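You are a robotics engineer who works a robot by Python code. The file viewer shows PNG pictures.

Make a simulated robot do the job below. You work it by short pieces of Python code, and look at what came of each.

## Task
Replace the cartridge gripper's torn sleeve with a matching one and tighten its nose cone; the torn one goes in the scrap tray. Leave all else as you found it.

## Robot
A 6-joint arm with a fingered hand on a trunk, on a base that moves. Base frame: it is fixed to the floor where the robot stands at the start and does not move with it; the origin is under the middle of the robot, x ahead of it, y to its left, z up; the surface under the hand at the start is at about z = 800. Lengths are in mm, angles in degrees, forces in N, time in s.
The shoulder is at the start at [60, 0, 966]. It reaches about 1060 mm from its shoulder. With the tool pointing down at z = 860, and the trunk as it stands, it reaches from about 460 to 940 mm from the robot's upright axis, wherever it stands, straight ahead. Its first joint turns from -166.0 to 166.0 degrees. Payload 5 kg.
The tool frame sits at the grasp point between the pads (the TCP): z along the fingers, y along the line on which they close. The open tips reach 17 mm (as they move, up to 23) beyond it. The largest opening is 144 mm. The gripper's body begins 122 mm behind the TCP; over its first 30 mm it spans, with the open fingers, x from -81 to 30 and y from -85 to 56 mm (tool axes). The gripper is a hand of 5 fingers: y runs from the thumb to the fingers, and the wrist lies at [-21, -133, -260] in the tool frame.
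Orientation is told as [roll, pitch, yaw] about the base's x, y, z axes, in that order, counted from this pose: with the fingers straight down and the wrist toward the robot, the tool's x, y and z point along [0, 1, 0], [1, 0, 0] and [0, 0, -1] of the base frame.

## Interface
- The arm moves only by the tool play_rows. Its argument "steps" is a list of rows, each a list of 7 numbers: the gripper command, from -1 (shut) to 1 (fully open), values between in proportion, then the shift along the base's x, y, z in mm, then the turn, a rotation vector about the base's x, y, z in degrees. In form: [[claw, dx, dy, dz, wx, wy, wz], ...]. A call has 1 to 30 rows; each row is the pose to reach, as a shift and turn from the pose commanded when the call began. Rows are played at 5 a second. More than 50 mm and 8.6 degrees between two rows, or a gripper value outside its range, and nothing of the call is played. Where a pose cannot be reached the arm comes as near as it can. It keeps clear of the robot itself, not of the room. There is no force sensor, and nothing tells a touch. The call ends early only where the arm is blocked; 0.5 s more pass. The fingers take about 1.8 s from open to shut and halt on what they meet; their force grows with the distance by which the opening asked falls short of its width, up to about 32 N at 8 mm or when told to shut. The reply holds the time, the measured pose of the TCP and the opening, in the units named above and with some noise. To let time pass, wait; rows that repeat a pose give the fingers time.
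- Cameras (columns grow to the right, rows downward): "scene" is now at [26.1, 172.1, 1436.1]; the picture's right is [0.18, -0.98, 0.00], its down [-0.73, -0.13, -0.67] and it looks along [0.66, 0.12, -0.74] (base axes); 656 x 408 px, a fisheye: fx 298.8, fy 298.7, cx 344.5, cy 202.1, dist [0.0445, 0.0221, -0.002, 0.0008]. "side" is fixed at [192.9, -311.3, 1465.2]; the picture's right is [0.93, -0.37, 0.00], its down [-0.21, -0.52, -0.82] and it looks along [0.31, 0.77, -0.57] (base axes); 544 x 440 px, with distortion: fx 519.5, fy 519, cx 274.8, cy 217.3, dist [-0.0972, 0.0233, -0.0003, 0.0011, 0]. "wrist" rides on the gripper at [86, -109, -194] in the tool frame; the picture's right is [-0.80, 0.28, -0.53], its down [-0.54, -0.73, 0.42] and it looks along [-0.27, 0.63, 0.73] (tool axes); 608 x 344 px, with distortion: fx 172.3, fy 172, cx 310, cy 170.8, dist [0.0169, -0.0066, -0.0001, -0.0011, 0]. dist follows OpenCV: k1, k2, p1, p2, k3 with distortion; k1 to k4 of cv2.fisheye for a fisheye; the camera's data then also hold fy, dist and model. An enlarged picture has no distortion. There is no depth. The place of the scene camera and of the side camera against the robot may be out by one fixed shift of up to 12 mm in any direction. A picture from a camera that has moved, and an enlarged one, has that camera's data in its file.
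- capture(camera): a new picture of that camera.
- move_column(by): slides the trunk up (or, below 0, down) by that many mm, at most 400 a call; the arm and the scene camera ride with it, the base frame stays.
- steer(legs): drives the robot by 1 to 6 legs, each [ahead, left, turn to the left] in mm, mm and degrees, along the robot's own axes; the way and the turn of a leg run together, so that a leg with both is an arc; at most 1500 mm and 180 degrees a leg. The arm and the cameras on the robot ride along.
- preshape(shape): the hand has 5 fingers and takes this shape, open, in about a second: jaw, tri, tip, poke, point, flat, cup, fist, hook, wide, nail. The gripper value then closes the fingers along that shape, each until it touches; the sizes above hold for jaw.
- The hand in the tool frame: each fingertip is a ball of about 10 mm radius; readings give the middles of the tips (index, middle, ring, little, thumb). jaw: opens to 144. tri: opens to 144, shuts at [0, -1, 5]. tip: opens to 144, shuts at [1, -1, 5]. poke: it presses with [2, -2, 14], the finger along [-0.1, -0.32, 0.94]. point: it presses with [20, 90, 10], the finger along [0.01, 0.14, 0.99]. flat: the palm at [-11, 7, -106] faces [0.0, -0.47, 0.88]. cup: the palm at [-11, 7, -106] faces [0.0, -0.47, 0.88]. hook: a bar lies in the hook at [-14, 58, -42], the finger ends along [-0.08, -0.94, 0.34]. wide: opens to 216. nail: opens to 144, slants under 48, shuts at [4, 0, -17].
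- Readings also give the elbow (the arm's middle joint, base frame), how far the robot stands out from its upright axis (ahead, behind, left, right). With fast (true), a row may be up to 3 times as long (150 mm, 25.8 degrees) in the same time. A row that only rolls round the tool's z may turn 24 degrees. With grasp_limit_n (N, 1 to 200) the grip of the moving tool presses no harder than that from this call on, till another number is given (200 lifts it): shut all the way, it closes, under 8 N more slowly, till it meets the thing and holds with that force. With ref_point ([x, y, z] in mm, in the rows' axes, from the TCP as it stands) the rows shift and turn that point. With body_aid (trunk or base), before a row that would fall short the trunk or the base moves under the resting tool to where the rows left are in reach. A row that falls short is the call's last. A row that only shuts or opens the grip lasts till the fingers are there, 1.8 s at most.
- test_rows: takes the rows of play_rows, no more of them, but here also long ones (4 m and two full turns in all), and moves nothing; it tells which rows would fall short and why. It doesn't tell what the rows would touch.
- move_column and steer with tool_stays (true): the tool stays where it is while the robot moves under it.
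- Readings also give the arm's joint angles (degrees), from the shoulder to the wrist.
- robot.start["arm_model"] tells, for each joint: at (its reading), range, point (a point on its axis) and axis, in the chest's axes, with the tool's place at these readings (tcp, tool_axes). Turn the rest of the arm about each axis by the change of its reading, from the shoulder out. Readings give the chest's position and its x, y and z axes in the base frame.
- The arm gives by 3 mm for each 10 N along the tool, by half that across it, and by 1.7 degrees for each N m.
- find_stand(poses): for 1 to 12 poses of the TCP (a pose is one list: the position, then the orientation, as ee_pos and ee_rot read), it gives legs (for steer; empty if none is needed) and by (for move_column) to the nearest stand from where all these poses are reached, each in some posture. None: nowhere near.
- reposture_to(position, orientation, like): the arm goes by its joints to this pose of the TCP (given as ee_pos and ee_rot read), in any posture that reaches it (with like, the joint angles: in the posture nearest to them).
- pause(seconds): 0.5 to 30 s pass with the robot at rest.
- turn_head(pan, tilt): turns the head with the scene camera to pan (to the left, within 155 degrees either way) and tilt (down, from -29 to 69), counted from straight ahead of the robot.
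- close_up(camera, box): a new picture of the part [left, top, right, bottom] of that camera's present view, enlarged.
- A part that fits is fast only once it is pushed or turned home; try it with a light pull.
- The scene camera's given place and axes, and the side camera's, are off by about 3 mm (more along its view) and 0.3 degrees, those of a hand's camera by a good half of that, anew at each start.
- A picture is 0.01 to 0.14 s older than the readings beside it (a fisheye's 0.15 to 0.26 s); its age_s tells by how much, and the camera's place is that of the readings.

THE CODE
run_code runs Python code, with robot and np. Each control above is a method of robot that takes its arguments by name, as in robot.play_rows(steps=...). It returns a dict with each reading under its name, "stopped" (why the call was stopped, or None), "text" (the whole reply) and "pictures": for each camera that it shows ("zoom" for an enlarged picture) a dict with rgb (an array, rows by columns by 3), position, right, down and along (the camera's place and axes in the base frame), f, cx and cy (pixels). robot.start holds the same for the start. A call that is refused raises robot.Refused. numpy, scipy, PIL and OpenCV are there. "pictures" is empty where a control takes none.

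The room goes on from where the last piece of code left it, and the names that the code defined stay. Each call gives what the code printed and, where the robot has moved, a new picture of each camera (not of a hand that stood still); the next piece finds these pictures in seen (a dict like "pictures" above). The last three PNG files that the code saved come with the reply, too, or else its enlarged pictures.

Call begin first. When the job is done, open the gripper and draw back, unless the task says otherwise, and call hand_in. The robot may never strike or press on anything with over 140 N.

Request:
begin()

```text
The code runs in /workdir/runs/start0.
time: 0.0
ee_pos: [516.3, 154.7, 1155.3]
ee_rot: [0.1, 0.0, -0.1]
opening: 143.7
shape: jaw
fingertips: [[8.2, 81.5, 5.7], [-15.6, 82.6, 6.3], [-39.8, 83.4, -0.3], [-60.8, 79.4, -26.7], [-0.9, -82.8, 2.8]]
joint angles: [-22.4, -14.7, 0.0, 96.5, -36.0, 75.6, 3.5]
elbow: [13.2, -20.7, 1316.1]
trunk travel left (down, up): [-375.0, 215.0]
robot x, y, heading: [-2.2, 3.1, 0.0]
stands out: [624.0, 319.0, 319.0, 319.0]
chest position: [1.3, -0.4, 966.0]
chest axes: [[1.0, 0.0, -0.0004], [0.0, 1.0, -0.0007], [0.0004, 0.0007, 1.0]]
head pan, tilt: [10.2, 47.9]
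at 0 s; pictures: scene, wrist, side
```

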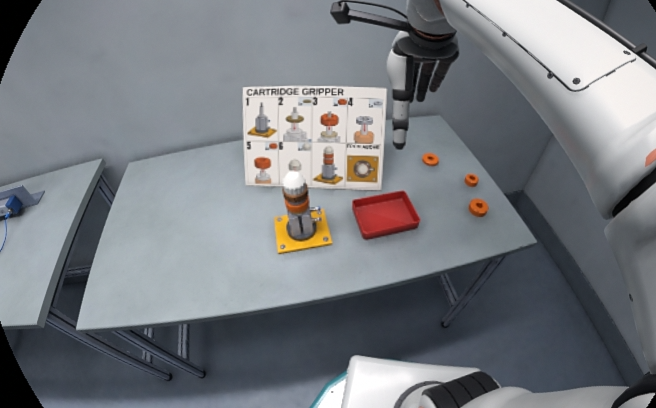

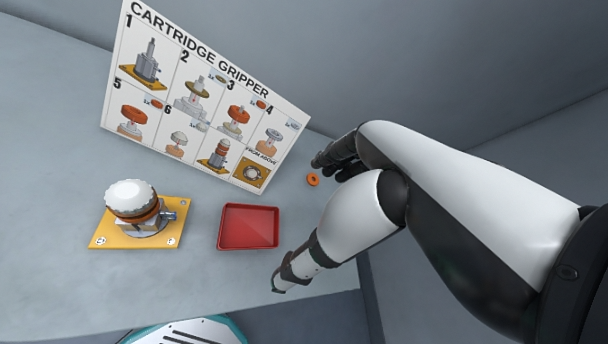

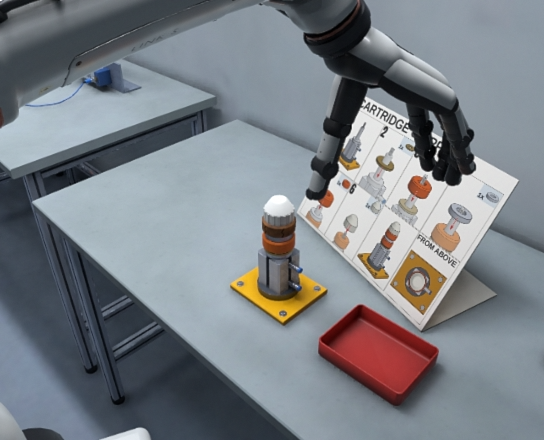

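```python
from PIL import Image
import cv2
print(robot.start.keys())
print(robot.start['arm_model'])
def save(p,name,scale=1):
    im=Image.fromarray(np.asarray(p['rgb']).astype(np.uint8))
    if scale!=1: im=im.resize((int(im.width*scale),int(im.height*scale)),Image.LANCZOS)
    im.save(name)
r=robot.close_up(camera='scene',box=[235,80,395,200]); save(r['pictures']['zoom'],'a.png')
print({k:v for k,v in r['pictures']['zoom'].items() if k!='rgb'}, r['pictures']['zoom']['rgb'].shape)
r=robot.close_up(camera='side',box=[220,185,340,330]); save(r['pictures']['zoom'],'b.png')
r=robot.close_up(camera='scene',box=[410,140,510,230]); save(r['pictures']['zoom'],'c.png')
```

```text
dict_keys(['stopped', 'text', 'time', 'ee_pos', 'ee_rot', 'opening', 'shape', 'fingertips', 'joint angles', 'elbow', 'trunk travel left (down, up)', 'robot x, y, heading', 'stands out', 'chest position', 'chest axes', 'head pan, tilt', 'pictures', 'arm_model'])
{'at': [-22.35, -14.72, 0.0, 96.47, -35.96, 75.64, 3.53], 'range': [[-164.0, 164.0], [-84.0, 118.0], [0.0, 0.0], [2.0, 147.0], [-164.0, 164.0], [-164.0, 164.0], [-172.0, 172.0]], 'point': [[59.7, -0.5, -171.4], [59.6, -0.7, 0.3], [34.7, -11.0, 102.9], [11.4, -20.7, 352.3], [126.3, 26.5, 410.0], [381.7, 131.5, 450.2], [423.8, 131.5, 394.3]], 'axis': [[0.0004, 0.0007, -1.0], [-0.3803, 0.9249, 0.0005], [0.0, 0.0, 0.0], [-0.3803, 0.9249, 0.0005], [0.9152, 0.3763, 0.1442], [0.2589, 0.8645, -0.4307], [0.6022, 0.0004, -0.7984]], 'slides': [False, False, False, False, False, False, False], 'tcp': [515.1, 153.0, 190.0], 'tool_axes': [[0.0004, 1.0, 0.0008], [1.0, -0.0004, 0.0004], [0.0004, 0.0008, -1.0]]}
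{'position': array([  26.1,  172.1, 1436.1]), 'right': array([ 1.768e-01, -9.843e-01,  6.000e-04]), 'down': array([-0.7305, -0.1316, -0.6701]), 'along': array([ 0.6596,  0.118 , -0.7423]), 'f': 1131.2, 'cx': 453.2, 'cy': 584.8, 'age_s': 0.199} (656, 656, 3)
at 0 s; pictures: a.png, b.png, c.png
```

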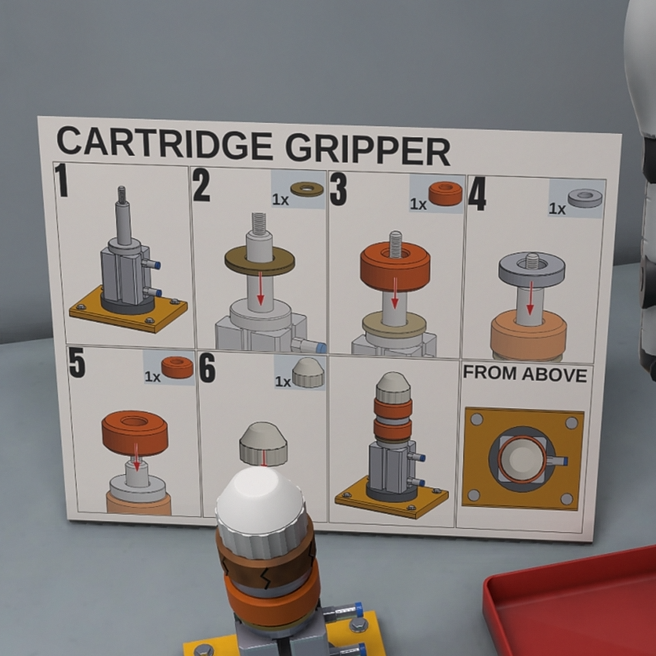

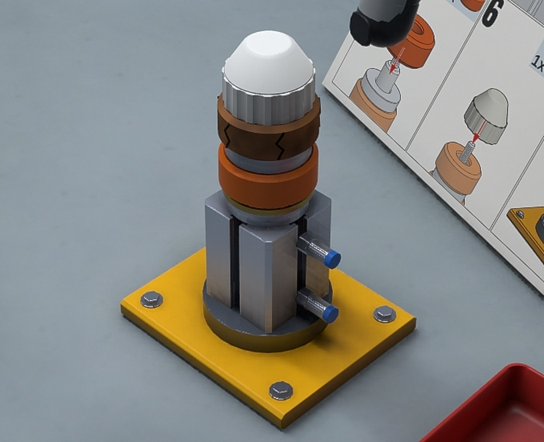

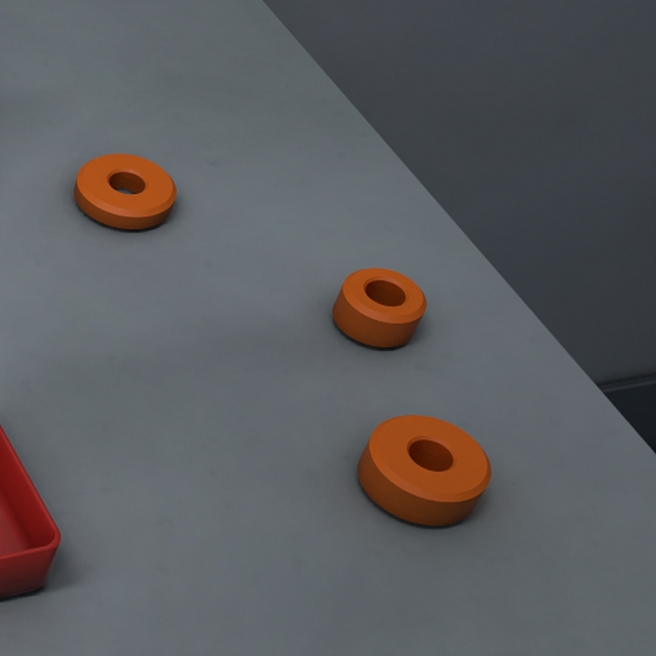

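```python
Z={}
def zoom(cam,box,name):
    r=robot.close_up(camera=cam,box=box); p=r['pictures']['zoom']; save(p,name+'.png'); Z[name]=p
    print(name,{k:(np.round(v,4).tolist() if isinstance(v,np.ndarray) else v) for k,v in p.items() if k!='rgb'},p['rgb'].shape)
    return p
zoom('scene',[255,160,350,260],'s1')
zoom('side',[235,188,325,278],'d1')
zoom('wrist',[80,165,200,260],'w1')
print({k:v for k,v in robot.start['pictures']['wrist'].items() if k!='rgb'})
print({k:v for k,v in robot.start['pictures']['scene'].items() if k!='rgb'})
print({k:v for k,v in robot.start['pictures']['side'].items() if k!='rgb'})
```

```text
s1 {'position': [26.1, 172.1, 1436.1], 'right': [0.1768, -0.9843, 0.0006], 'down': [-0.7305, -0.1316, -0.6701], 'along': [0.6596, 0.118, -0.7423], 'f': 1892.2, 'cx': 604.2, 'cy': 275.4, 'age_s': 0.199} (656, 656, 3)
d1 {'position': [192.9, -311.3, 1465.2], 'right': [0.9281, -0.3722, 0.0], 'down': [-0.2105, -0.5249, -0.8247], 'along': [0.307, 0.7654, -0.5655], 'f': 2542.3, 'cx': 246.5, 'cy': 143.5, 'age_s': 0.103} (442, 544, 3)
w1 {'position': [408.1, 239.3, 1348.5], 'right': [0.2839, -0.7962, 0.5344], 'down': [-0.7255, -0.5428, -0.4233], 'along': [0.627, -0.2675, -0.7317], 'f': 632.2, 'cx': 920.7, 'cy': 20.9, 'age_s': 0.031} (346, 608, 3)
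{'position': array([ 408.1,  239.3, 1348.5]), 'right': array([ 0.2839, -0.7962,  0.5344]), 'down': array([-0.7255, -0.5428, -0.4233]), 'along': array([ 0.627 , -0.2675, -0.7317]), 'f': 172.3, 'cx': 310.0, 'cy': 170.8, 'fy': 172.0, 'dist': array([ 0.0169, -0.0066, -0.0001, -0.0011,  0.    ]), 'model': 'radial', 'age_s': 0.031}
{'position': array([  26.1,  172.1, 1436.1]), 'right': array([ 1.768e-01, -9.843e-01,  6.000e-04]), 'down': array([-0.7305, -0.1316, -0.6701]), 'along': array([ 0.6596,  0.118 , -0.7423]), 'f': 298.8, 'cx': 344.5, 'cy': 202.1, 'fy': 298.7, 'dist': array([ 0.0445,  0.0221, -0.002 ,  0.0008]), 'model': 'fisheye', 'age_s': 0.199}
{'position': array([ 192.9, -311.3, 1465.2]), 'right': array([ 0.9281, -0.3722,  0.    ]), 'down': array([-0.2105, -0.5249, -0.8247]), 'along': array([ 0.307 ,  0.7654, -0.5655]), 'f': 519.5, 'cx': 274.8, 'cy': 217.3, 'fy': 519.0, 'dist': array([-0.0972,  0.0233, -0.0003,  0.0011,  0.    ]), 'model': 'radial', 'age_s': 0.103}
at 0 s; pictures: s1.png, d1.png, w1.png
```

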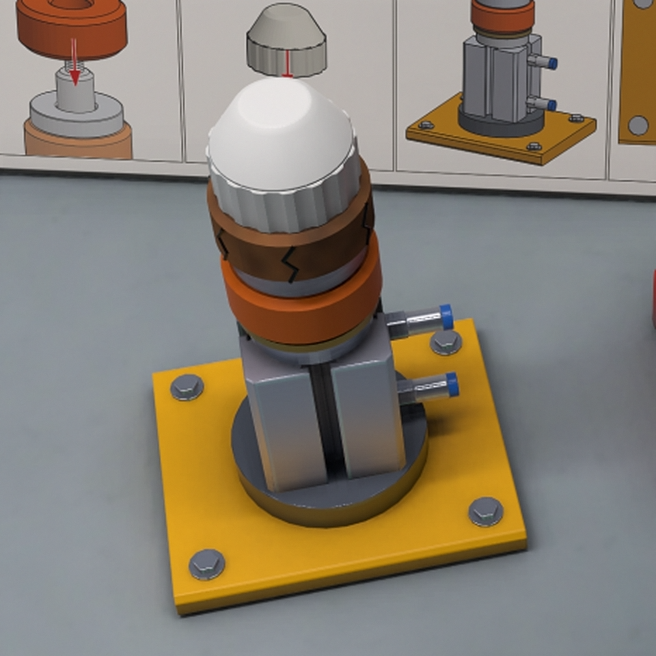

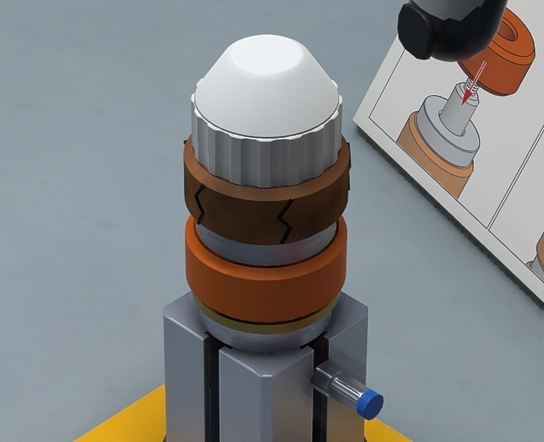

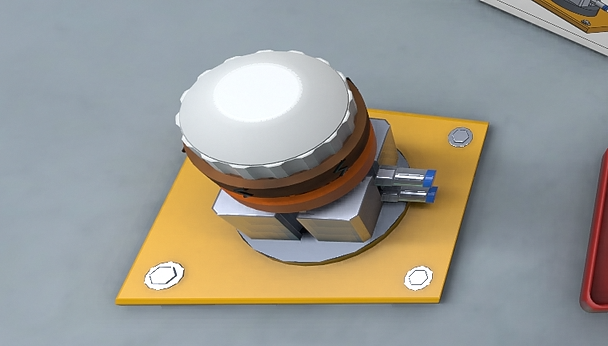

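```python
def ray(p,u,v):
    if 'dist' in p and p.get('dist') is not None:
        K=np.array([[p['f'],0,p['cx']],[0,p.get('fy',p['f']),p['cy']],[0,0,1.]])
        pt=np.array([[[u,v]]],float)
        if p['model']=='fisheye': x,y=cv2.fisheye.undistortPoints(pt,K,np.array(p['dist'],float))[0,0]
        else: x,y=cv2.undistortPoints(pt,K,np.array(p['dist'],float))[0,0]
    else:
        x=(u-p['cx'])/p['f']; y=(v-p['cy'])/p['f']
    d=np.array(p['along'])+x*np.array(p['right'])+y*np.array(p['down'])
    return np.array(p['position'],float), d/np.linalg.norm(d)
def proj(p,X):
    X=np.atleast_2d(np.array(X,float))-np.array(p['position'])
    c=np.stack([X@np.array(p['right']),X@np.array(p['down']),X@np.array(p['along'])],1)
    if 'dist' in p and p.get('dist') is not None:
        K=np.array([[p['f'],0,p['cx']],[0,p.get('fy',p['f']),p['cy']],[0,0,1.]])
        if p['model']=='fisheye': return cv2.fisheye.projectPoints(c[None],np.zeros(3),np.zeros(3),K,np.array(p['dist'],float))[0][0]
        return cv2.projectPoints(c,np.zeros(3),np.zeros(3),K,np.array(p['dist'],float))[0][:,0]
    return np.stack([p['cx']+p['f']*c[:,0]/c[:,2],p['cy']+p['f']*c[:,1]/c[:,2]],1)
def tri(obs):
    A=np.zeros((3,3));b=np.zeros(3);R=[]
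    for p,u,v in obs:
        o,d=ray(p,u,v);M=np.eye(3)-np.outer(d,d);A+=M;b+=M@o;R.append((o,M))
    X=np.linalg.solve(A,b)
    return X,[round(float(np.linalg.norm(M@(X-o))),2) for o,M in R]
def onz(p,u,v,z):
    o,d=ray(p,u,v); return o+d*(z-o[2])/d[2]
np.set_printoptions(precision=2,suppress=True,linewidth=150)
zoom('side',[220,185,340,330],'d2')
s1,d1,w1,d2=Z['s1'],Z['d1'],Z['w1'],Z['d2']
print('cone top',tri([(s1,276,103),(d1,268,55),(w1,258,92)]))
print('cone top s,d',tri([(s1,276,103),(d1,268,55)]))
print('cone top s,w',tri([(s1,276,103),(w1,258,92)]))
print('bolt near-left',tri([(s1,207,562),(d2,151,297),(w1,164,274)]))
print('bolt near-right',tri([(s1,486,510),(d2,281,389),(w1,418,277)]))
print('bolt far-right',tri([(s1,445,341),(d2,384,312),(w1,460,136)]))
print('bolt near-left',tri([(s1,207,562),(d2,151,297)]))
print('bolt near-right',tri([(s1,486,510),(d2,281,389)]))
print('bolt far-right',tri([(s1,445,341),(d2,384,312)]))
zoom('scene',[410,140,510,230],'s2')
```

```text
d2 {'position': [192.9, -311.3, 1465.2], 'right': [0.9281, -0.3722, 0.0], 'down': [-0.2105, -0.5249, -0.8247], 'along': [0.307, 0.7654, -0.5655], 'f': 1572.8, 'cx': 256.2, 'cy': 98.0, 'age_s': 0.103} (442, 544, 3)
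cone top (array([473.26, 368.32, 998.27]), [2.81, 0.39, 3.13])
cone top s,d (array([471.81, 364.81, 999.91]), [0.34, 0.34])
cone top s,w (array([472.72, 368.06, 999.36]), [2.95, 2.95])
bolt near-left (array([407.65, 401.53, 806.31]), [2.05, 0.54, 2.51])
bolt near-right (array([452.5 , 297.81, 805.09]), [0.98, 0.32, 1.21])
bolt far-right (array([538.29, 335.6 , 803.95]), [1.45, 0.63, 1.11])
bolt near-left (array([407.04, 398.86, 808.04]), [0.02, 0.02])
bolt near-right (array([452.28, 296.74, 805.92]), [0.16, 0.16])
bolt far-right (array([536.48, 333.84, 806.02]), [0.49, 0.49])
s2 {'position': [26.1, 172.1, 1436.1], 'right': [0.1768, -0.9843, 0.0006], 'down': [-0.7305, -0.1316, -0.6701], 'along': [0.6596, 0.118, -0.7423], 'f': 1670.4, 'cx': -371.8, 'cy': 434.9, 'age_s': 0.199} (656, 656, 3)
at 0 s; pictures: d2.png, s2.png
```

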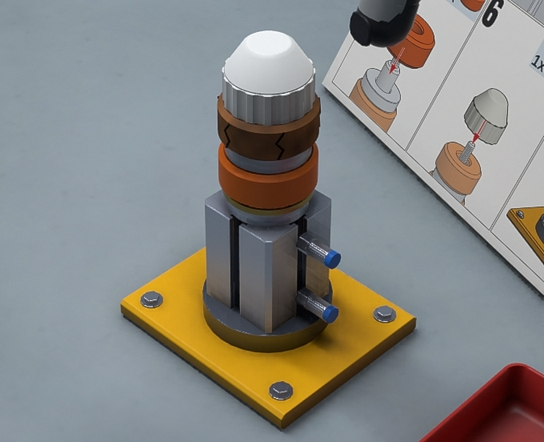

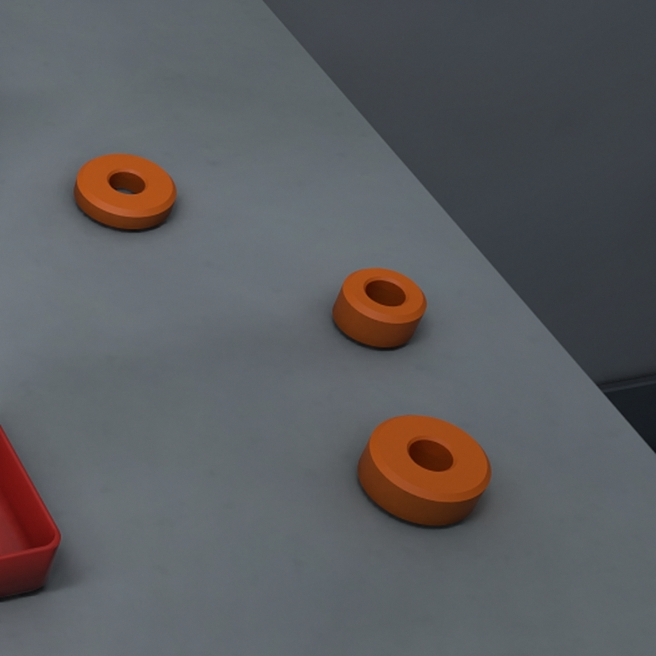

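```python
s2=Z['s2']
print('plate near-right corner bottom',tri([(s1,526,549),(d2,284,429)]))
print('plate near-right corner top',tri([(s1,526,537),(d2,284,416)]))
print('plate near-left corner bottom',tri([(s1,178,615),(d2,122,316)]))
for zt in (790,795,800):
  for nm,c,l,r_,h in [('A',(126,182),(76,186),(176,191),14),('B',(385,293),(341,291),(427,300),22),('C',(430,455),(367,450),(491,466),22)]:
    C=onz(s2,*c,zt+h); L=onz(s2,*l,zt+h); R=onz(s2,*r_,zt+h)
    print(zt,nm,C,np.linalg.norm(L-R))
sc=robot.start['pictures']['scene']
for nm,uv in dict(trayNL=(363,238),trayNR=(419,226),trayFR=(405,191),trayFL=(353,200)).items(): print(nm,onz(sc,*uv,820))
for nm,uv in dict(tNL=(77,329),tNR=(537,243),tFR=(440,116),tFL=(130,162),cardL=(246,185),cardR=(381,190)).items(): print(nm,onz(sc,*uv,795))
sd=robot.start['pictures']['side']
print('card TR',tri([(sc,386,88),(sd,518,179)]))
print('card BR',tri([(sc,381,190),(sd,421,330)]))
```

```text
plate near-right corner bottom (array([446.93, 279.66, 791.05]), [0.57, 0.57])
plate near-right corner top (array([446.3 , 279.29, 801.63]), [1.12, 1.12])
plate near-left corner bottom (array([390.74, 408.13, 790.76]), [0.83, 0.83])
790 A [837.98  18.77 804.  ] 58.10897026074124
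790 B [ 756.47 -116.47  812.  ] 45.24929991328765
790 C [ 638.22 -124.15  812.  ] 59.24030041098517
795 A [831.56  19.98 809.  ] 57.64932012420633
795 B [ 750.62 -114.15  817.  ] 44.88678349033238
795 C [ 633.31 -121.78  817.  ] 58.76569457529391
800 A [825.14  21.19 814.  ] 57.18966998767143
800 B [ 744.76 -111.84  822.  ] 44.52426706737699
800 C [ 628.41 -119.41  822.  ] 58.291088739602635
trayNL [461.92 202.66 820.  ]
trayNR [524.75  61.46 820.  ]
trayFR [647.66 104.38 820.  ]
trayFL [585.56 248.04 820.  ]
tNL [ 33.81 881.01 795.  ]
tNR [ 537.62 -301.94  795.  ]
tFR [1148.01  -35.43  795.  ]
tFL [ 655.91 1149.89  795.  ]
cardL [612.22 592.64 795.  ]
cardR [663.69 174.38 795.  ]
card TR (array([ 810.15,  194.18, 1058.06]), [1.31, 1.31])
card BR (array([661.33, 174.5 , 798.01]), [0.47, 0.47])
at 0 s; pictures: none, as the robot has not moved
```

```python
from scipy.spatial.transform import Rotation as Ro
R0=np.array([[0,1,0],[1,0,0],[0,0,-1.]]).T
def Rof(rot): return Ro.from_euler('xyz',rot,degrees=True).as_matrix()@R0
def rotof(R): return Ro.from_matrix(R@R0.T).as_euler('xyz',degrees=True)
def show(r,extra=()):
    print('t',r['time'],'pos',r['ee_pos'],'rot',r['ee_rot'],'open',r['opening'],'stopped',r['stopped'])
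    for k in extra: print('  ',k,r[k])
rs=[robot.pause(seconds=0.5) for i in range(5)]
for r in rs: show(r)
r=robot.preshape(shape='tri'); print(r['text'])
for c in (0.6,0.2,0.0,-0.2,-0.4,-0.7,1.0):
    r=robot.play_rows(steps=[[c,0,0,0,0,0,0]]*2)
    print(c,r['opening'],r['fingertips'],r['ee_pos'])
print(r['text'])
```

```text
t 0.5 pos [515.8, 154.3, 1155.7] rot [0.0, 0.0, -0.1] open 143.7 stopped None
t 1.0 pos [516.3, 155.1, 1155.1] rot [0.0, 0.0, -0.1] open 143.7 stopped None
t 1.5 pos [516.3, 155.1, 1155.1] rot [0.0, 0.0, -0.1] open 143.7 stopped None
t 2.0 pos [516.3, 155.1, 1155.1] rot [0.0, 0.0, -0.1] open 143.7 stopped None
t 2.5 pos [516.3, 155.1, 1155.1] rot [0.0, 0.0, -0.1] open 143.7 stopped None
time: 3.5
ee_pos: [516.2, 155.1, 1155.3]
ee_rot: [0.0, 0.0, -0.2]
opening: 141.9
shape: tri
fingertips: [[11.6, 81.2, 4.5], [-13.8, 82.0, 5.7], [-35.6, -10.7, -72.0], [-50.4, -13.2, -79.8], [-0.9, -82.8, 2.8]]
joint angles: [-22.5, -14.7, 0.0, 96.4, -36.2, 75.7, 3.7]
elbow: [13.2, -20.7, 1316.1]
trunk travel left (down, up): [-375.0, 215.0]
robot x, y, heading: [-2.2, 3.1, 0.0]
stands out: [624.0, 319.0, 319.0, 319.0]
chest position: [1.2, -0.4, 966.0]
chest axes: [[1.0, 0.0, -0.0003], [0.0, 1.0, -0.0007], [0.0003, 0.0007, 1.0]]
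head pan, tilt: [10.2, 47.9]
0.6 116.0 [[12.2, 67.5, 6.1], [-12.4, 67.8, 6.2], [-34.5, -10.3, -78.0], [-52.3, -11.9, -87.9], [0.2, -69.5, 5.5]] [516.7, 153.0, 1155.2]
0.2 86.0 [[12.1, 53.9, 6.0], [-13.5, 52.8, 5.1], [-34.5, -10.3, -78.0], [-50.6, -12.3, -88.0], [-0.1, -54.3, 4.6]] [516.7, 153.1, 1155.0]
0.0 70.5 [[11.9, 45.9, 7.0], [-12.9, 44.8, 5.9], [-35.7, -10.3, -78.5], [-51.4, -12.4, -86.9], [0.6, -45.0, 4.5]] [516.7, 153.1, 1155.1]
-0.2 55.1 [[12.2, 39.1, 6.4], [-13.4, 37.5, 6.0], [-35.3, -10.3, -78.4], [-51.4, -12.4, -86.9], [-0.3, -40.4, 4.4]] [516.7, 153.1, 1155.1]
-0.4 42.9 [[12.3, 30.8, 6.6], [-12.9, 32.1, 4.9], [-35.1, -10.5, -78.4], [-52.1, -10.9, -86.9], [0.1, -32.0, 3.4]] [516.7, 153.1, 1155.1]
-0.7 18.8 [[11.7, 20.1, 5.7], [-12.4, 20.4, 5.3], [-35.8, -9.6, -78.5], [-50.4, -12.0, -88.4], [-0.5, -19.9, 3.8]] [516.7, 153.1, 1155.1]
1.0 137.2 [[11.9, 79.8, 4.7], [-11.9, 81.0, 6.9], [-35.4, -9.8, -77.6], [-50.4, -12.0, -88.4], [0.8, -82.9, 3.4]] [516.7, 153.1, 1155.1]
time: 17.4
ee_pos: [516.7, 153.1, 1155.1]
ee_rot: [0.0, 0.0, -0.1]
opening: 137.2
shape: tri
fingertips: [[11.9, 79.8, 4.7], [-11.9, 81.0, 6.9], [-35.4, -9.8, -77.6], [-50.4, -12.0, -88.4], [0.8, -82.9, 3.4]]
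joint angles: [-22.3, -14.8, 0.0, 96.5, -35.9, 75.7, 3.4]
elbow: [13.2, -20.7, 1316.1]
joints allow a turn about the tool's z of: [90.0, -120.0]
trunk travel left (down, up): [-375.0, 215.0]
robot x, y, heading: [-2.2, 3.1, 0.0]
stands out: [623.0, 319.0, 319.0, 319.0]
chest position: [1.2, -0.4, 966.0]
chest axes: [[1.0, 0.0, -0.0004], [0.0, 1.0, -0.0007], [0.0004, 0.0007, 1.0]]
head pan, tilt: [10.2, 47.9]
at 17 s; pictures: scene, wrist, side
```

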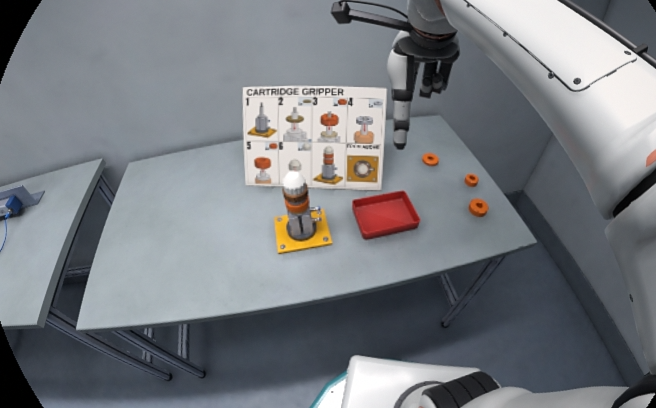

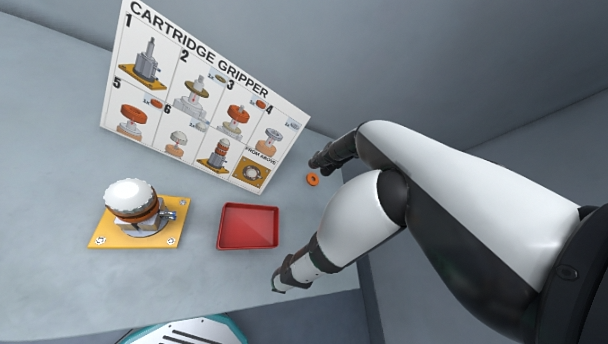

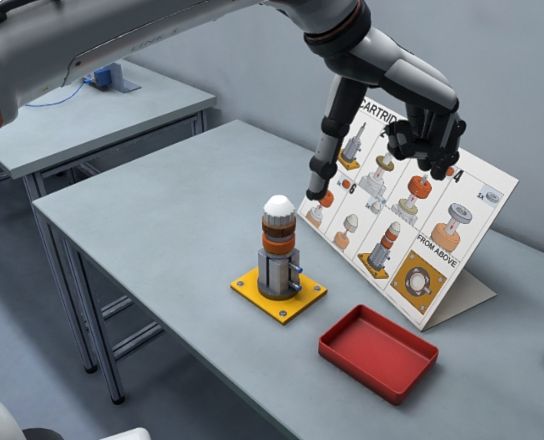

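```python
cmdP=np.array([516.6,153.1,1155.1]); cmdR=Rof([0,0,0]); claw=1.0
def row(P,R,c): 
    return [float(c)]+[float(x) for x in (np.array(P)-cmdP)]+[float(x) for x in Ro.from_matrix(R@cmdR.T).as_rotvec(degrees=True)]
def test(poses):
    r=robot.test_rows(steps=[row(P,Rof(rot),claw) for P,rot in poses]); return r
r=test([([472,366,1100],[0,0,0]),([472,366,975],[0,0,0])]+[([472,366,975],[0,0,y]) for y in range(15,166,15)]); print(r['text'])
r=test([([472,366,1100],[0,0,0]),([472,366,975],[0,0,0])]+[([472,366,975],[0,0,-y]) for y in range(15,166,15)]); print(r['text'])
r=test([([637,-124,1000],[0,0,0]),([637,-124,805],[0,0,0])]); print(r['text'])
r=test([([555,154,1000],[0,0,0]),([555,154,815],[0,0,0])]); print(r['text'])
```

```text
would fall short: row 13 (row 13: joint 6 at its end (1 is at the shoulder); short by 1.0 mm and 7.0 degrees; another posture of the arm reaches the last pose; with body_aid the robot looks for a place from which the rows are in reach)
fingertips at the last pose, as now bent (base frame): [[392.0, 376.0, 970.0], [396.0, 399.0, 969.0], [490.0, 398.0, 1053.0], [496.0, 413.0, 1063.0], [551.0, 345.0, 972.0]]
would fall short: row 10, 11, 12, 13 (row 10: joint 5 at its end (1 is at the shoulder); short by 2.0 mm and 16.0 degrees; the last pose is in reach with the trunk moved by 100.0 mm; with body_aid the robot looks for a place from which the rows are in reach)
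fingertips at the last pose, as now bent (base frame): [[398.0, 335.0, 970.0], [390.0, 357.0, 969.0], [472.0, 403.0, 1053.0], [469.0, 419.0, 1063.0], [551.0, 388.0, 972.0]]
every row is in reach
fingertips at the last pose, as now bent (base frame): [[715.0, -111.0, 800.0], [717.0, -135.0, 799.0], [626.0, -158.0, 883.0], [624.0, -174.0, 893.0], [553.0, -123.0, 802.0]]
every row is in reach
fingertips at the last pose, as now bent (base frame): [[633.0, 167.0, 810.0], [635.0, 143.0, 809.0], [544.0, 120.0, 893.0], [542.0, 104.0, 903.0], [471.0, 155.0, 812.0]]
at 19 s; pictures: scene, wrist, side
```

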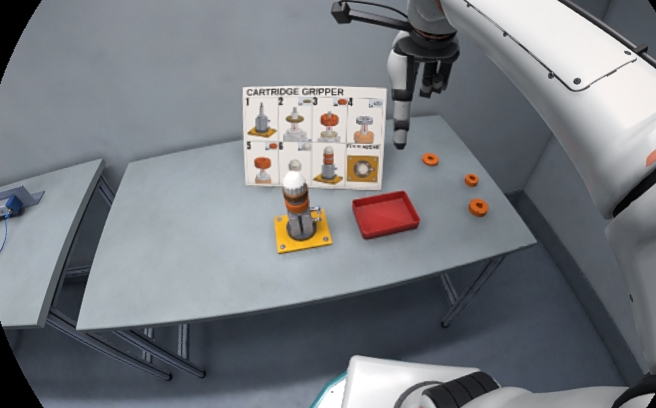

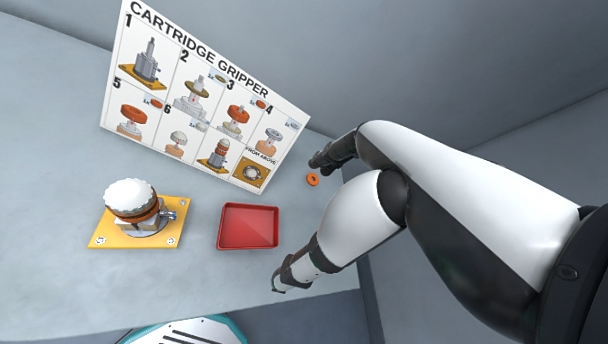

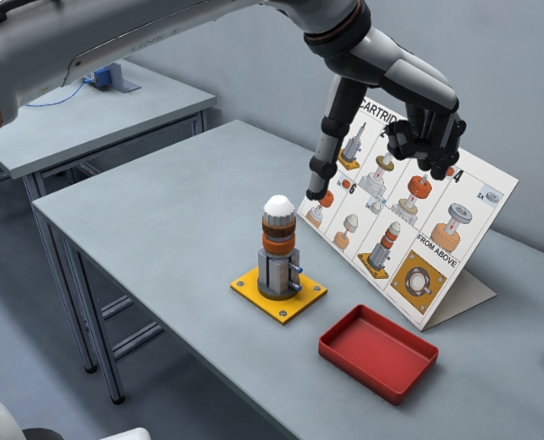

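```python
from scipy.spatial.transform import Slerp
last=None
def play(poses,**kw):
    """poses: list of (P,R,claw) absolute; plays in chunks"""
    global cmdP,cmdR,claw,last
    for i in range(0,len(poses),30):
        ch=poses[i:i+30]
        r=robot.play_rows(steps=[row(*p) for p in ch],**kw); last=r
        cmdP=np.array(ch[-1][0],float); cmdR=ch[-1][1]; claw=ch[-1][2]
        if r['stopped'] or 'short' in r['text']:
            print('!!',r['text']); raise RuntimeError('stopped')
    return r
def path(P0,Ra,P1,Rb,c,v=30,w=7):
    P0=np.array(P0,float);P1=np.array(P1,float)
    rv=Ro.from_matrix(Rb@Ra.T).as_rotvec(degrees=True)
    n=int(max(1,np.ceil(np.linalg.norm(P1-P0)/v),np.ceil(np.linalg.norm(rv)/w)))
    return [(P0+(P1-P0)*k/n,Ro.from_rotvec(rv*k/n,degrees=True).as_matrix()@Ra,c) for k in range(1,n+1)]
def goto(P=None,rot=None,c=None,v=30,w=7,hold=1,**kw):
    P=cmdP if P is None else P; R=cmdR if rot is None else Rof(rot); c=claw if c is None else c
    ps=path(cmdP,cmdR,P,R,c,v,w); ps+=[ps[-1]]*hold
    r=play(ps,**kw); show(r); return r
def grip(c,n=3,**kw):
    r=play([(cmdP,cmdR,c)]*n,**kw); show(r,['fingertips']); return r
goto([560,-100,1100]); r=goto([600,-130,920])
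```

```text
t 24.4 pos [561.4, -98.8, 1100.0] rot [0.1, 0.0, -0.1] open 137.2 stopped None
t 26.3 pos [598.7, -130.2, 920.5] rot [0.1, 0.1, -0.1] open 137.3 stopped None
at 26 s; pictures: scene, wrist, side
```

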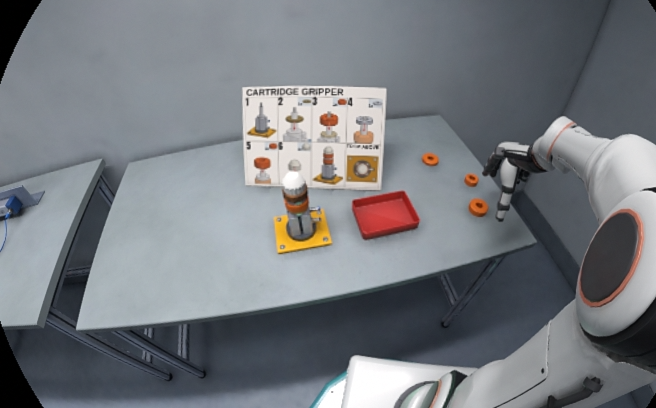

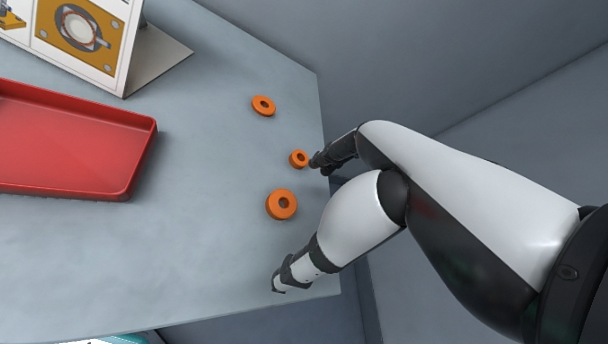

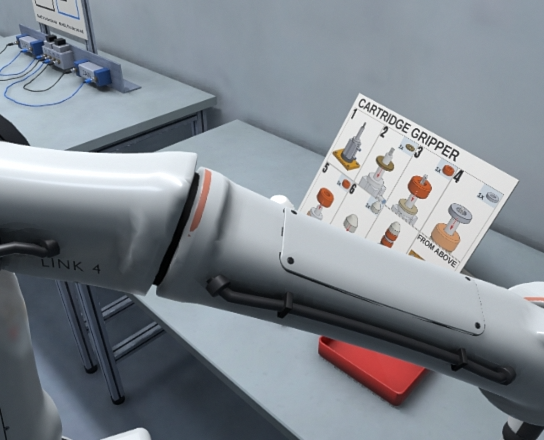

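```python
zoom('wrist',[250,175,315,235],'wC')
zoom('wrist',[240,85,320,175],'wAB')
zoom('scene',[455,185,505,230],'sC')
```

```text
wC {'position': [491.1, -44.7, 1114.5], 'right': [0.284, -0.7961, 0.5344], 'down': [-0.7268, -0.5423, -0.4216], 'along': [0.6253, -0.2686, -0.7326], 'f': 993.0, 'cx': 461.7, 'cy': -24.3, 'age_s': 0.048} (346, 608, 3)
wAB {'position': [491.1, -44.7, 1114.5], 'right': [0.284, -0.7961, 0.5344], 'down': [-0.7268, -0.5422, -0.4216], 'along': [0.6253, -0.2686, -0.7326], 'f': 663.0, 'cx': 418.8, 'cy': 329.3, 'age_s': 0.034} (346, 608, 3)
sC {'position': [26.6, 171.2, 1436.2], 'right': [0.1768, -0.9843, -0.0001], 'down': [-0.7308, -0.1312, -0.6699], 'along': [0.6593, 0.1185, -0.7424], 'f': 2447.2, 'cx': -861.7, 'cy': 279.7, 'age_s': 0.198} (656, 656, 3)
at 29 s; pictures: wC.png, wAB.png, sC.png
```

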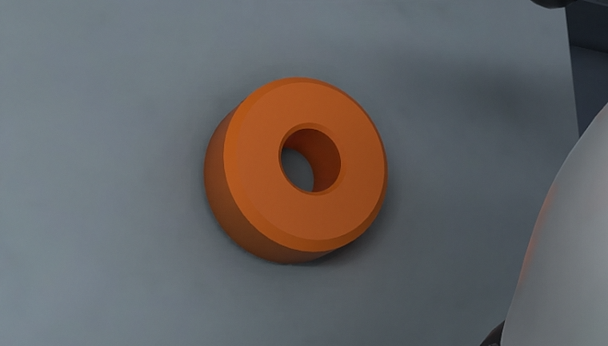

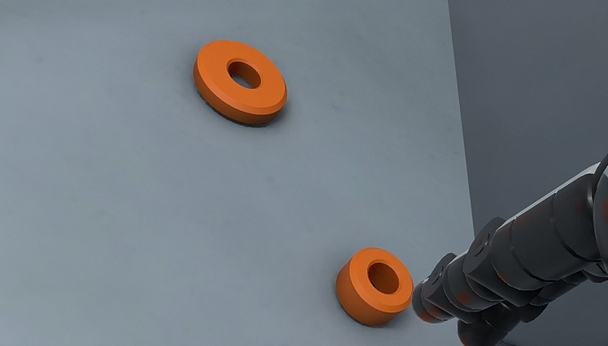

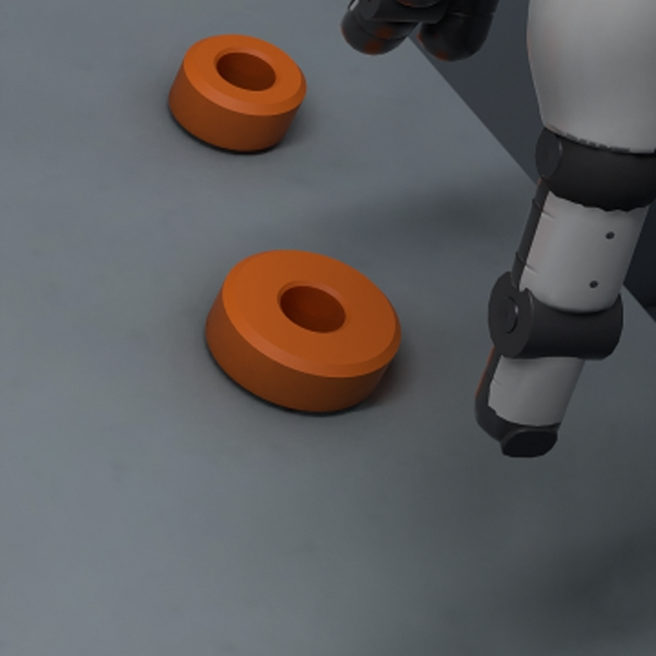

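```python
from scipy.optimize import least_squares
from PIL import ImageDraw
th=np.linspace(0,2*np.pi,120,endpoint=False)
def circ(c,r,ax=(0,0,1)):
    ax=np.array(ax,float);ax/=np.linalg.norm(ax); a=np.cross(ax,[0,1,0]);a/=np.linalg.norm(a);b=np.cross(ax,a)
    return np.array(c,float)+r*(np.outer(np.cos(th),a)+np.outer(np.sin(th),b))
def omask(p):
    im=np.asarray(p['rgb']).astype(int); r,g,b=im[...,0],im[...,1],im[...,2]
    return ((r>1.45*b+8)&(r>1.25*g)).astype(np.uint8)
def contour(mask,uv):
    cs,_=cv2.findContours(mask,cv2.RETR_EXTERNAL,cv2.CHAIN_APPROX_NONE)
    c=max(cs,key=lambda c:cv2.pointPolygonTest(c,(float(uv[0]),float(uv[1])),True))
    return c[:,0,:].astype(float)
def sil(p,x,y,z0,R,h,ch=2.5):
    pts=np.vstack([circ([x,y,z0],R-ch),circ([x,y,z0+ch],R),circ([x,y,z0+h-ch],R),circ([x,y,z0+h],R-ch)])
    return cv2.convexHull(proj(p,pts).astype(np.float32))
def sdist(hull,pts): return np.array([cv2.pointPolygonTest(hull,(float(a),float(b)),True) for a,b in pts])
def fit_sleeve(p,uv,z0,init):
    c=contour(omask(p),uv)[::4]
    f=lambda q: sdist(sil(p,q[0],q[1],z0,q[2],q[3]),c)-0.5
    s=least_squares(f,init,diff_step=1e-3,loss='soft_l1',x_scale=1.0)
    return s.x,np.std(s.fun)
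for nm,p,uv,init in [('C w',Z['wC'],(300,110),[637,-124,28,22]),('C s',Z['sC'],(300,350),[637,-124,28,22]),('A w',Z['wAB'],(220,60),[837,19,28,14]),('A s',Z['s2'],(100,190),[837,19,28,14]),('B w',Z['wAB'],(355,280),[756,-116,22,22]),('B s',Z['sC'],(200,100),[756,-116,22,22])]:
    for z0 in (788,791,794): print(nm,z0,fit_sleeve(p,uv,z0,init))
def overlay(p,curves,name,scale=2,pts=()):
    im=Image.fromarray(np.asarray(p['rgb']).astype(np.uint8)); im=im.resize((im.width*scale,im.height*scale),Image.LANCZOS); d=ImageDraw.Draw(im)
    for cv in curves:
        uv=(proj(p,cv)+0.5)*scale
        for a,b in uv: d.ellipse([a-0.8,b-0.8,a+0.8,b+0.8],fill=(0,255,0))
    for X in pts:
        a,b=((proj(p,X)+0.5)*scale)[0]; d.line([a-6,b,a+6,b],fill=(255,0,255)); d.line([a,b-6,a,b+6],fill=(255,0,255))
    im.save(name)
cx,cy=471.8,364.8
overlay(d1,[circ([cx,cy,z],28.3) for z in (905,922,938,955)]+[circ([cx,cy,1000],12)],'o1.png')
```

```text
C w 788 (array([ 643.59, -129.14,   30.69,   23.88]), np.float64(0.5711672403414316))
C w 791 (array([ 642.18, -128.36,   30.4 ,   23.7 ]), np.float64(0.5712000693478567))
C w 794 (array([ 640.77, -127.57,   30.12,   23.53]), np.float64(0.5711669499045754))
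C s 788 (array([ 639.9 , -124.98,   29.08,   23.46]), np.float64(0.36761179880890693))
C s 791 (array([ 637.05, -123.6 ,   28.95,   23.38]), np.float64(0.36742197648032887))
C s 794 (array([ 634.2 , -122.22,   28.81,   23.29]), np.float64(0.36723298235849183))
A w 788 (array([855.39,  20.86,  30.47,  15.56]), np.float64(0.3439177462857917))
A w 791 (array([852.02,  20.25,  30.19,  15.46]), np.float64(0.3436087213342774))
A w 794 (array([848.65,  19.64,  29.91,  15.35]), np.float64(0.3432937220252516))
A s 788 (array([840.44,  17.97,  28.92,  15.09]), np.float64(0.36261088919013873))
A s 791 (array([836.66,  18.69,  28.79,  15.04]), np.float64(0.36255091083886243))
A s 794 (array([832.88,  19.4 ,  28.66,  14.99]), np.float64(0.3624941206556722))
B w 788 (array([ 768.35, -121.06,   23.05,   24.75]), np.float64(0.42467525513237064))
B w 791 (array([ 765.78, -120.35,   22.84,   24.57]), np.float64(0.42467892554992476))
B w 794 (array([ 763.22, -119.64,   22.62,   24.39]), np.float64(0.4246957486348234))
B s 788 (array([ 758.18, -116.87,   21.9 ,   23.94]), np.float64(0.42832316734592557))
B s 791 (array([ 754.78, -115.54,   21.8 ,   23.85]), np.float64(0.42853724667276205))
B s 794 (array([ 751.38, -114.2 ,   21.7 ,   23.76]), np.float64(0.428757495652412))
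at 29 s; pictures: o1.png
```

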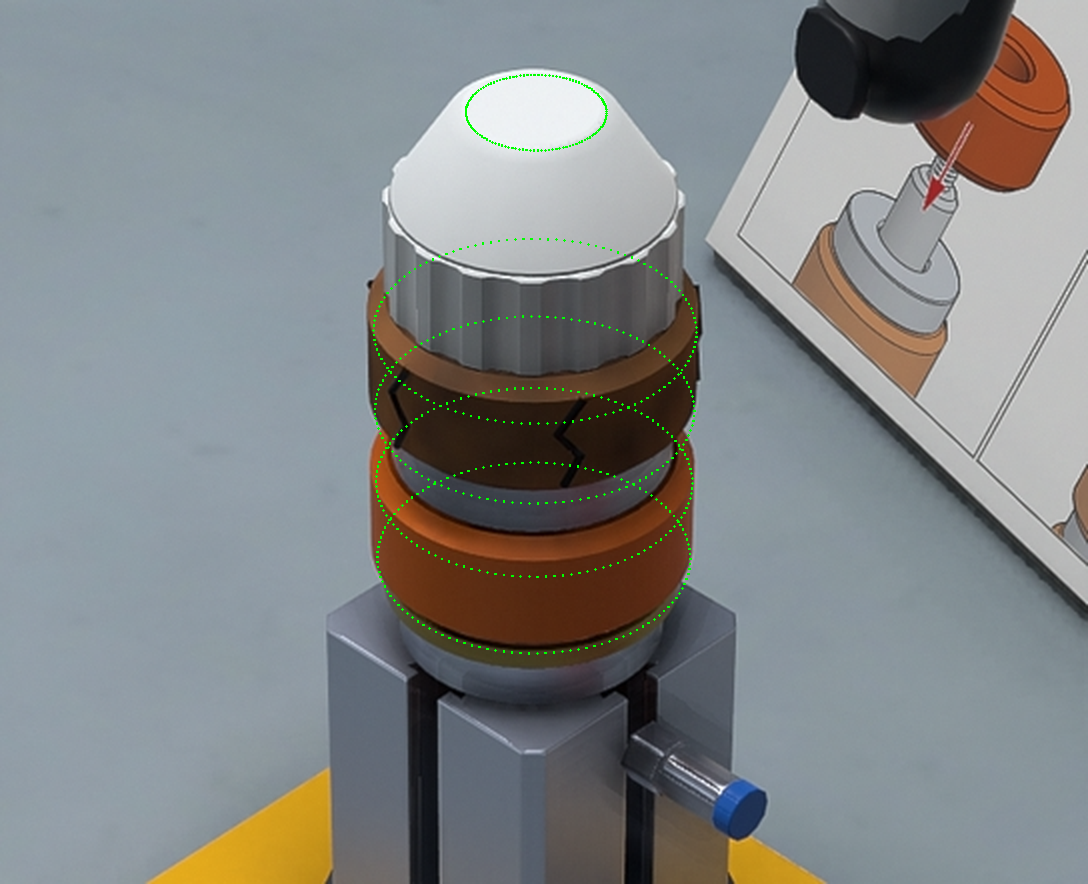

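```python
goto([580,-100,1110]); goto([472,365,1110]); 
V=[]
def view(name):
    r=robot.capture(camera='wrist'); p=r['pictures']['wrist']
    uv=proj(p,[[472,365,900]])[0]
    a=proj(p,np.vstack([circ([472,365,815],85),circ([472,365,1015],35)]))
    box=[max(0,a[:,0].min()),max(0,a[:,1].min()),min(608,a[:,0].max()),min(344,a[:,1].max())]
    r=robot.close_up(camera='wrist',box=[int(b) for b in box]); z=r['pictures']['zoom']; z['ee']=(last['ee_pos'],last['ee_rot']); z['cmd']=(cmdP.copy(),cmdR.copy()); Z[name]=z; save(z,name+'.png',2)
    print(name,z['position'],z['f'],z['cx'],z['cy'])
goto([472,365,1070],hold=3); view('v0')
goto(rot=[0,0,90],hold=3); view('v90')
goto(rot=[0,0,-70],hold=3); view('vm70')
```

```text
t 32.8 pos [579.8, -99.2, 1109.6] rot [0.0, 0.0, -0.1] open 137.3 stopped None
t 37.3 pos [471.1, 365.7, 1109.4] rot [0.0, 0.1, -0.1] open 137.3 stopped None
t 38.4 pos [469.7, 364.6, 1070.5] rot [0.0, 0.0, -0.1] open 137.3 stopped None
v0 [ 363.8  450.2 1263.9] 737.8 524.9 -103.5
t 42.4 pos [471.2, 366.5, 1070.4] rot [-0.1, -0.1, 89.8] open 137.3 stopped None
v90 [ 386.1  257.5 1263. ] 737.8 524.9 -107.6
t 48.3 pos [472.2, 365.1, 1070.2] rot [-0.1, -0.2, -70.3] open 137.3 stopped None
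vm70 [ 517.1  497.2 1262.3] 737.8 518.4 -107.6
at 48 s; pictures: scene, wrist, side, v0.png, v90.png, vm70.png
```

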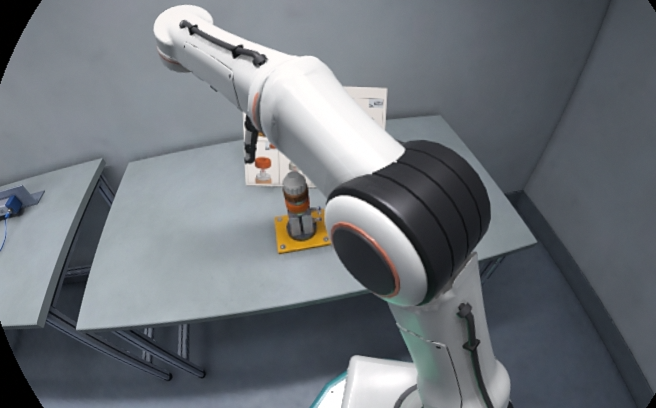

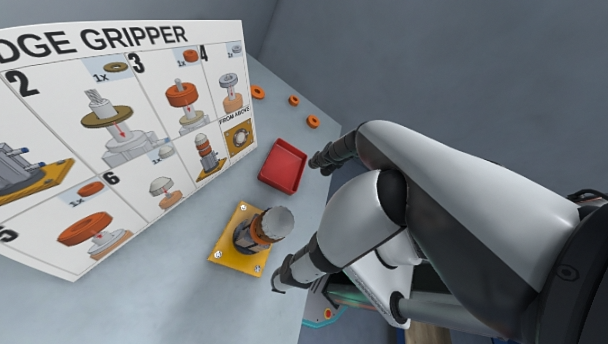

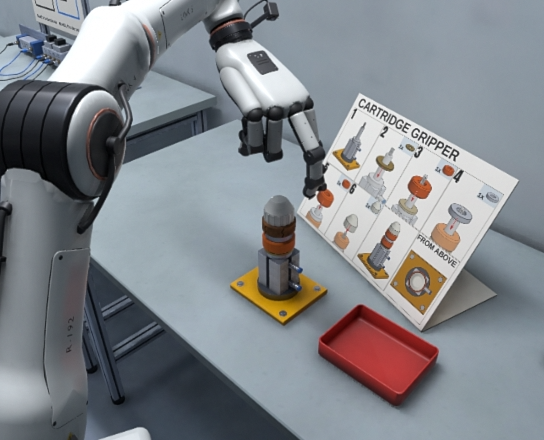

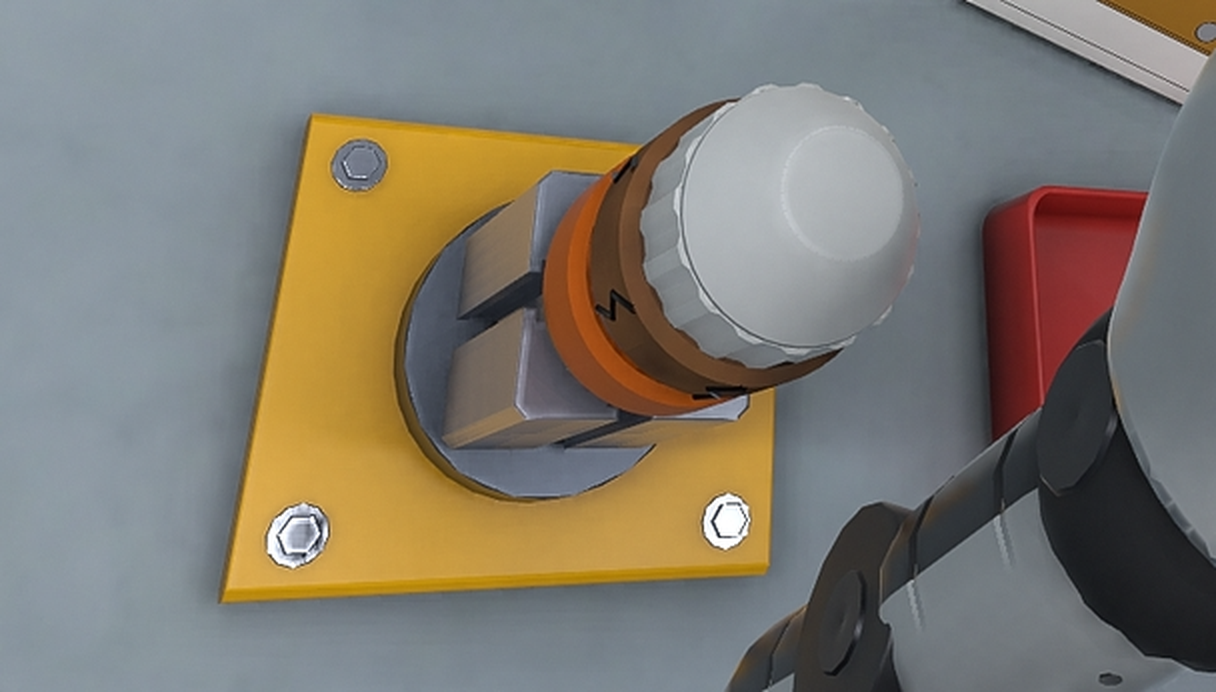

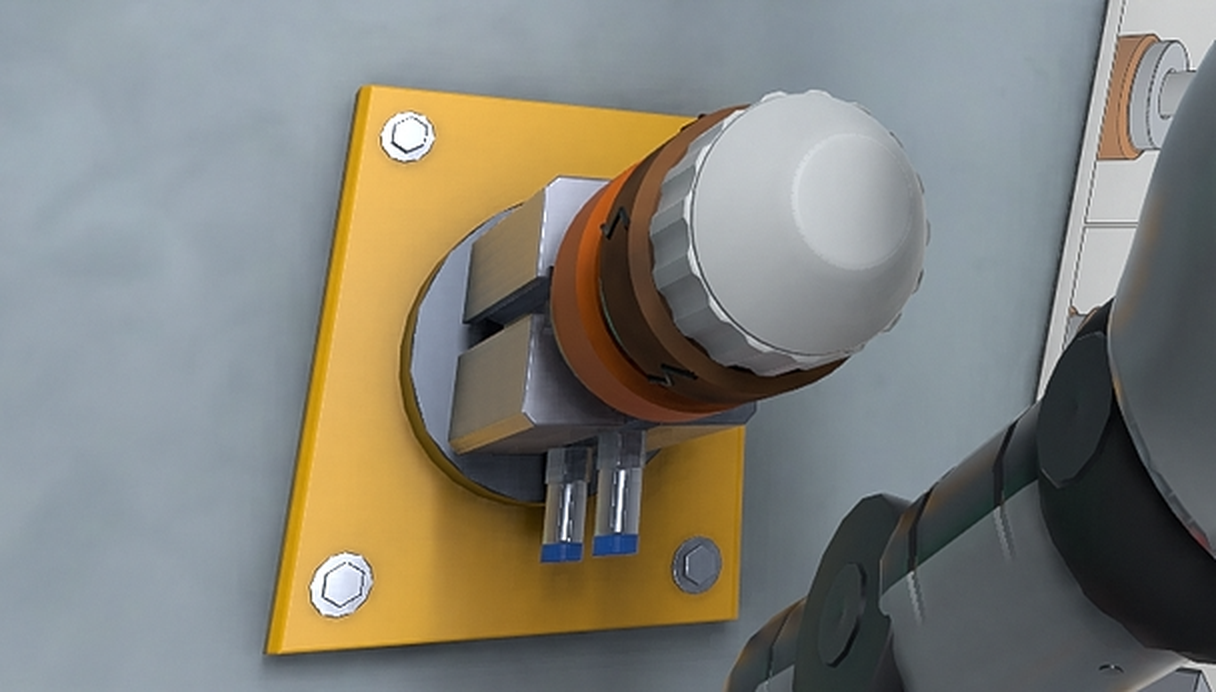

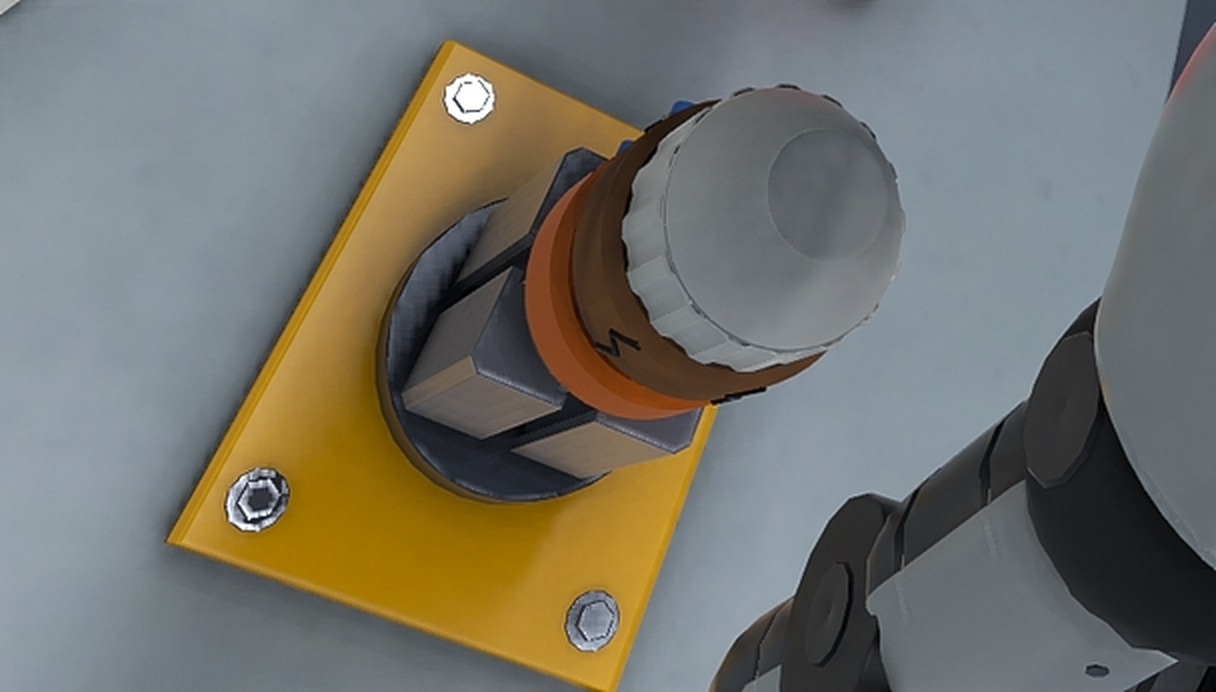

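```python
h=lambda p,u,v:(p,u/2-0.25,v/2-0.25)
v0,v90,vm=Z['v0'],Z['v90'],Z['vm70']
print('cone',tri([h(v0,841,193),h(v90,850,201),h(vm,827,195)]), tri([h(v0,841,193),h(v90,850,201),h(vm,827,195),(w1,258,92)]))
FL=tri([h(v0,361,162),h(vm,259,499)]);print('FL',FL)
NL=tri([h(v0,299,534),h(v90,409,133),h(vm,596,620)]);print('NL',NL, tri([h(v0,299,534),h(v90,409,133),h(vm,596,620),(w1,164,274)]))
NR=tri([h(v0,729,521),h(v90,343,584)]);print('NR',NR,tri([h(v0,729,521),h(v90,343,584),(w1,418,277)]))
FR=tri([h(v90,699,565),h(vm,472,96)]);print('FR',FR,tri([h(v90,699,565),h(vm,472,96),(w1,460,136)]))
print((FL[0]+NL[0]+NR[0]+FR[0])/4)
```

```text
cone (array([ 473.68,  365.37, 1004.45]), [0.92, 1.14, 0.8]) (array([ 472.85,  366.37, 1006.24]), [1.18, 2.17, 0.96, 2.6])
FL (array([494.34, 436.57, 807.11]), [0.39, 0.39])
NL (array([408.02, 399.95, 810.66]), [1.24, 0.93, 0.4]) (array([407.81, 400.47, 812.78]), [1.39, 1.28, 0.95, 1.75])
NR (array([452.65, 294.71, 812.05]), [1.22, 1.22]) (array([451.6 , 296.08, 816.67]), [1.07, 2.26, 1.64])
FR (array([539.96, 331.81, 810.09]), [0.33, 0.33]) (array([538.64, 333.06, 812.59]), [1.96, 0.92, 2.56])
[473.74 365.76 809.98]
at 48 s; pictures: none, as the robot has not moved
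```

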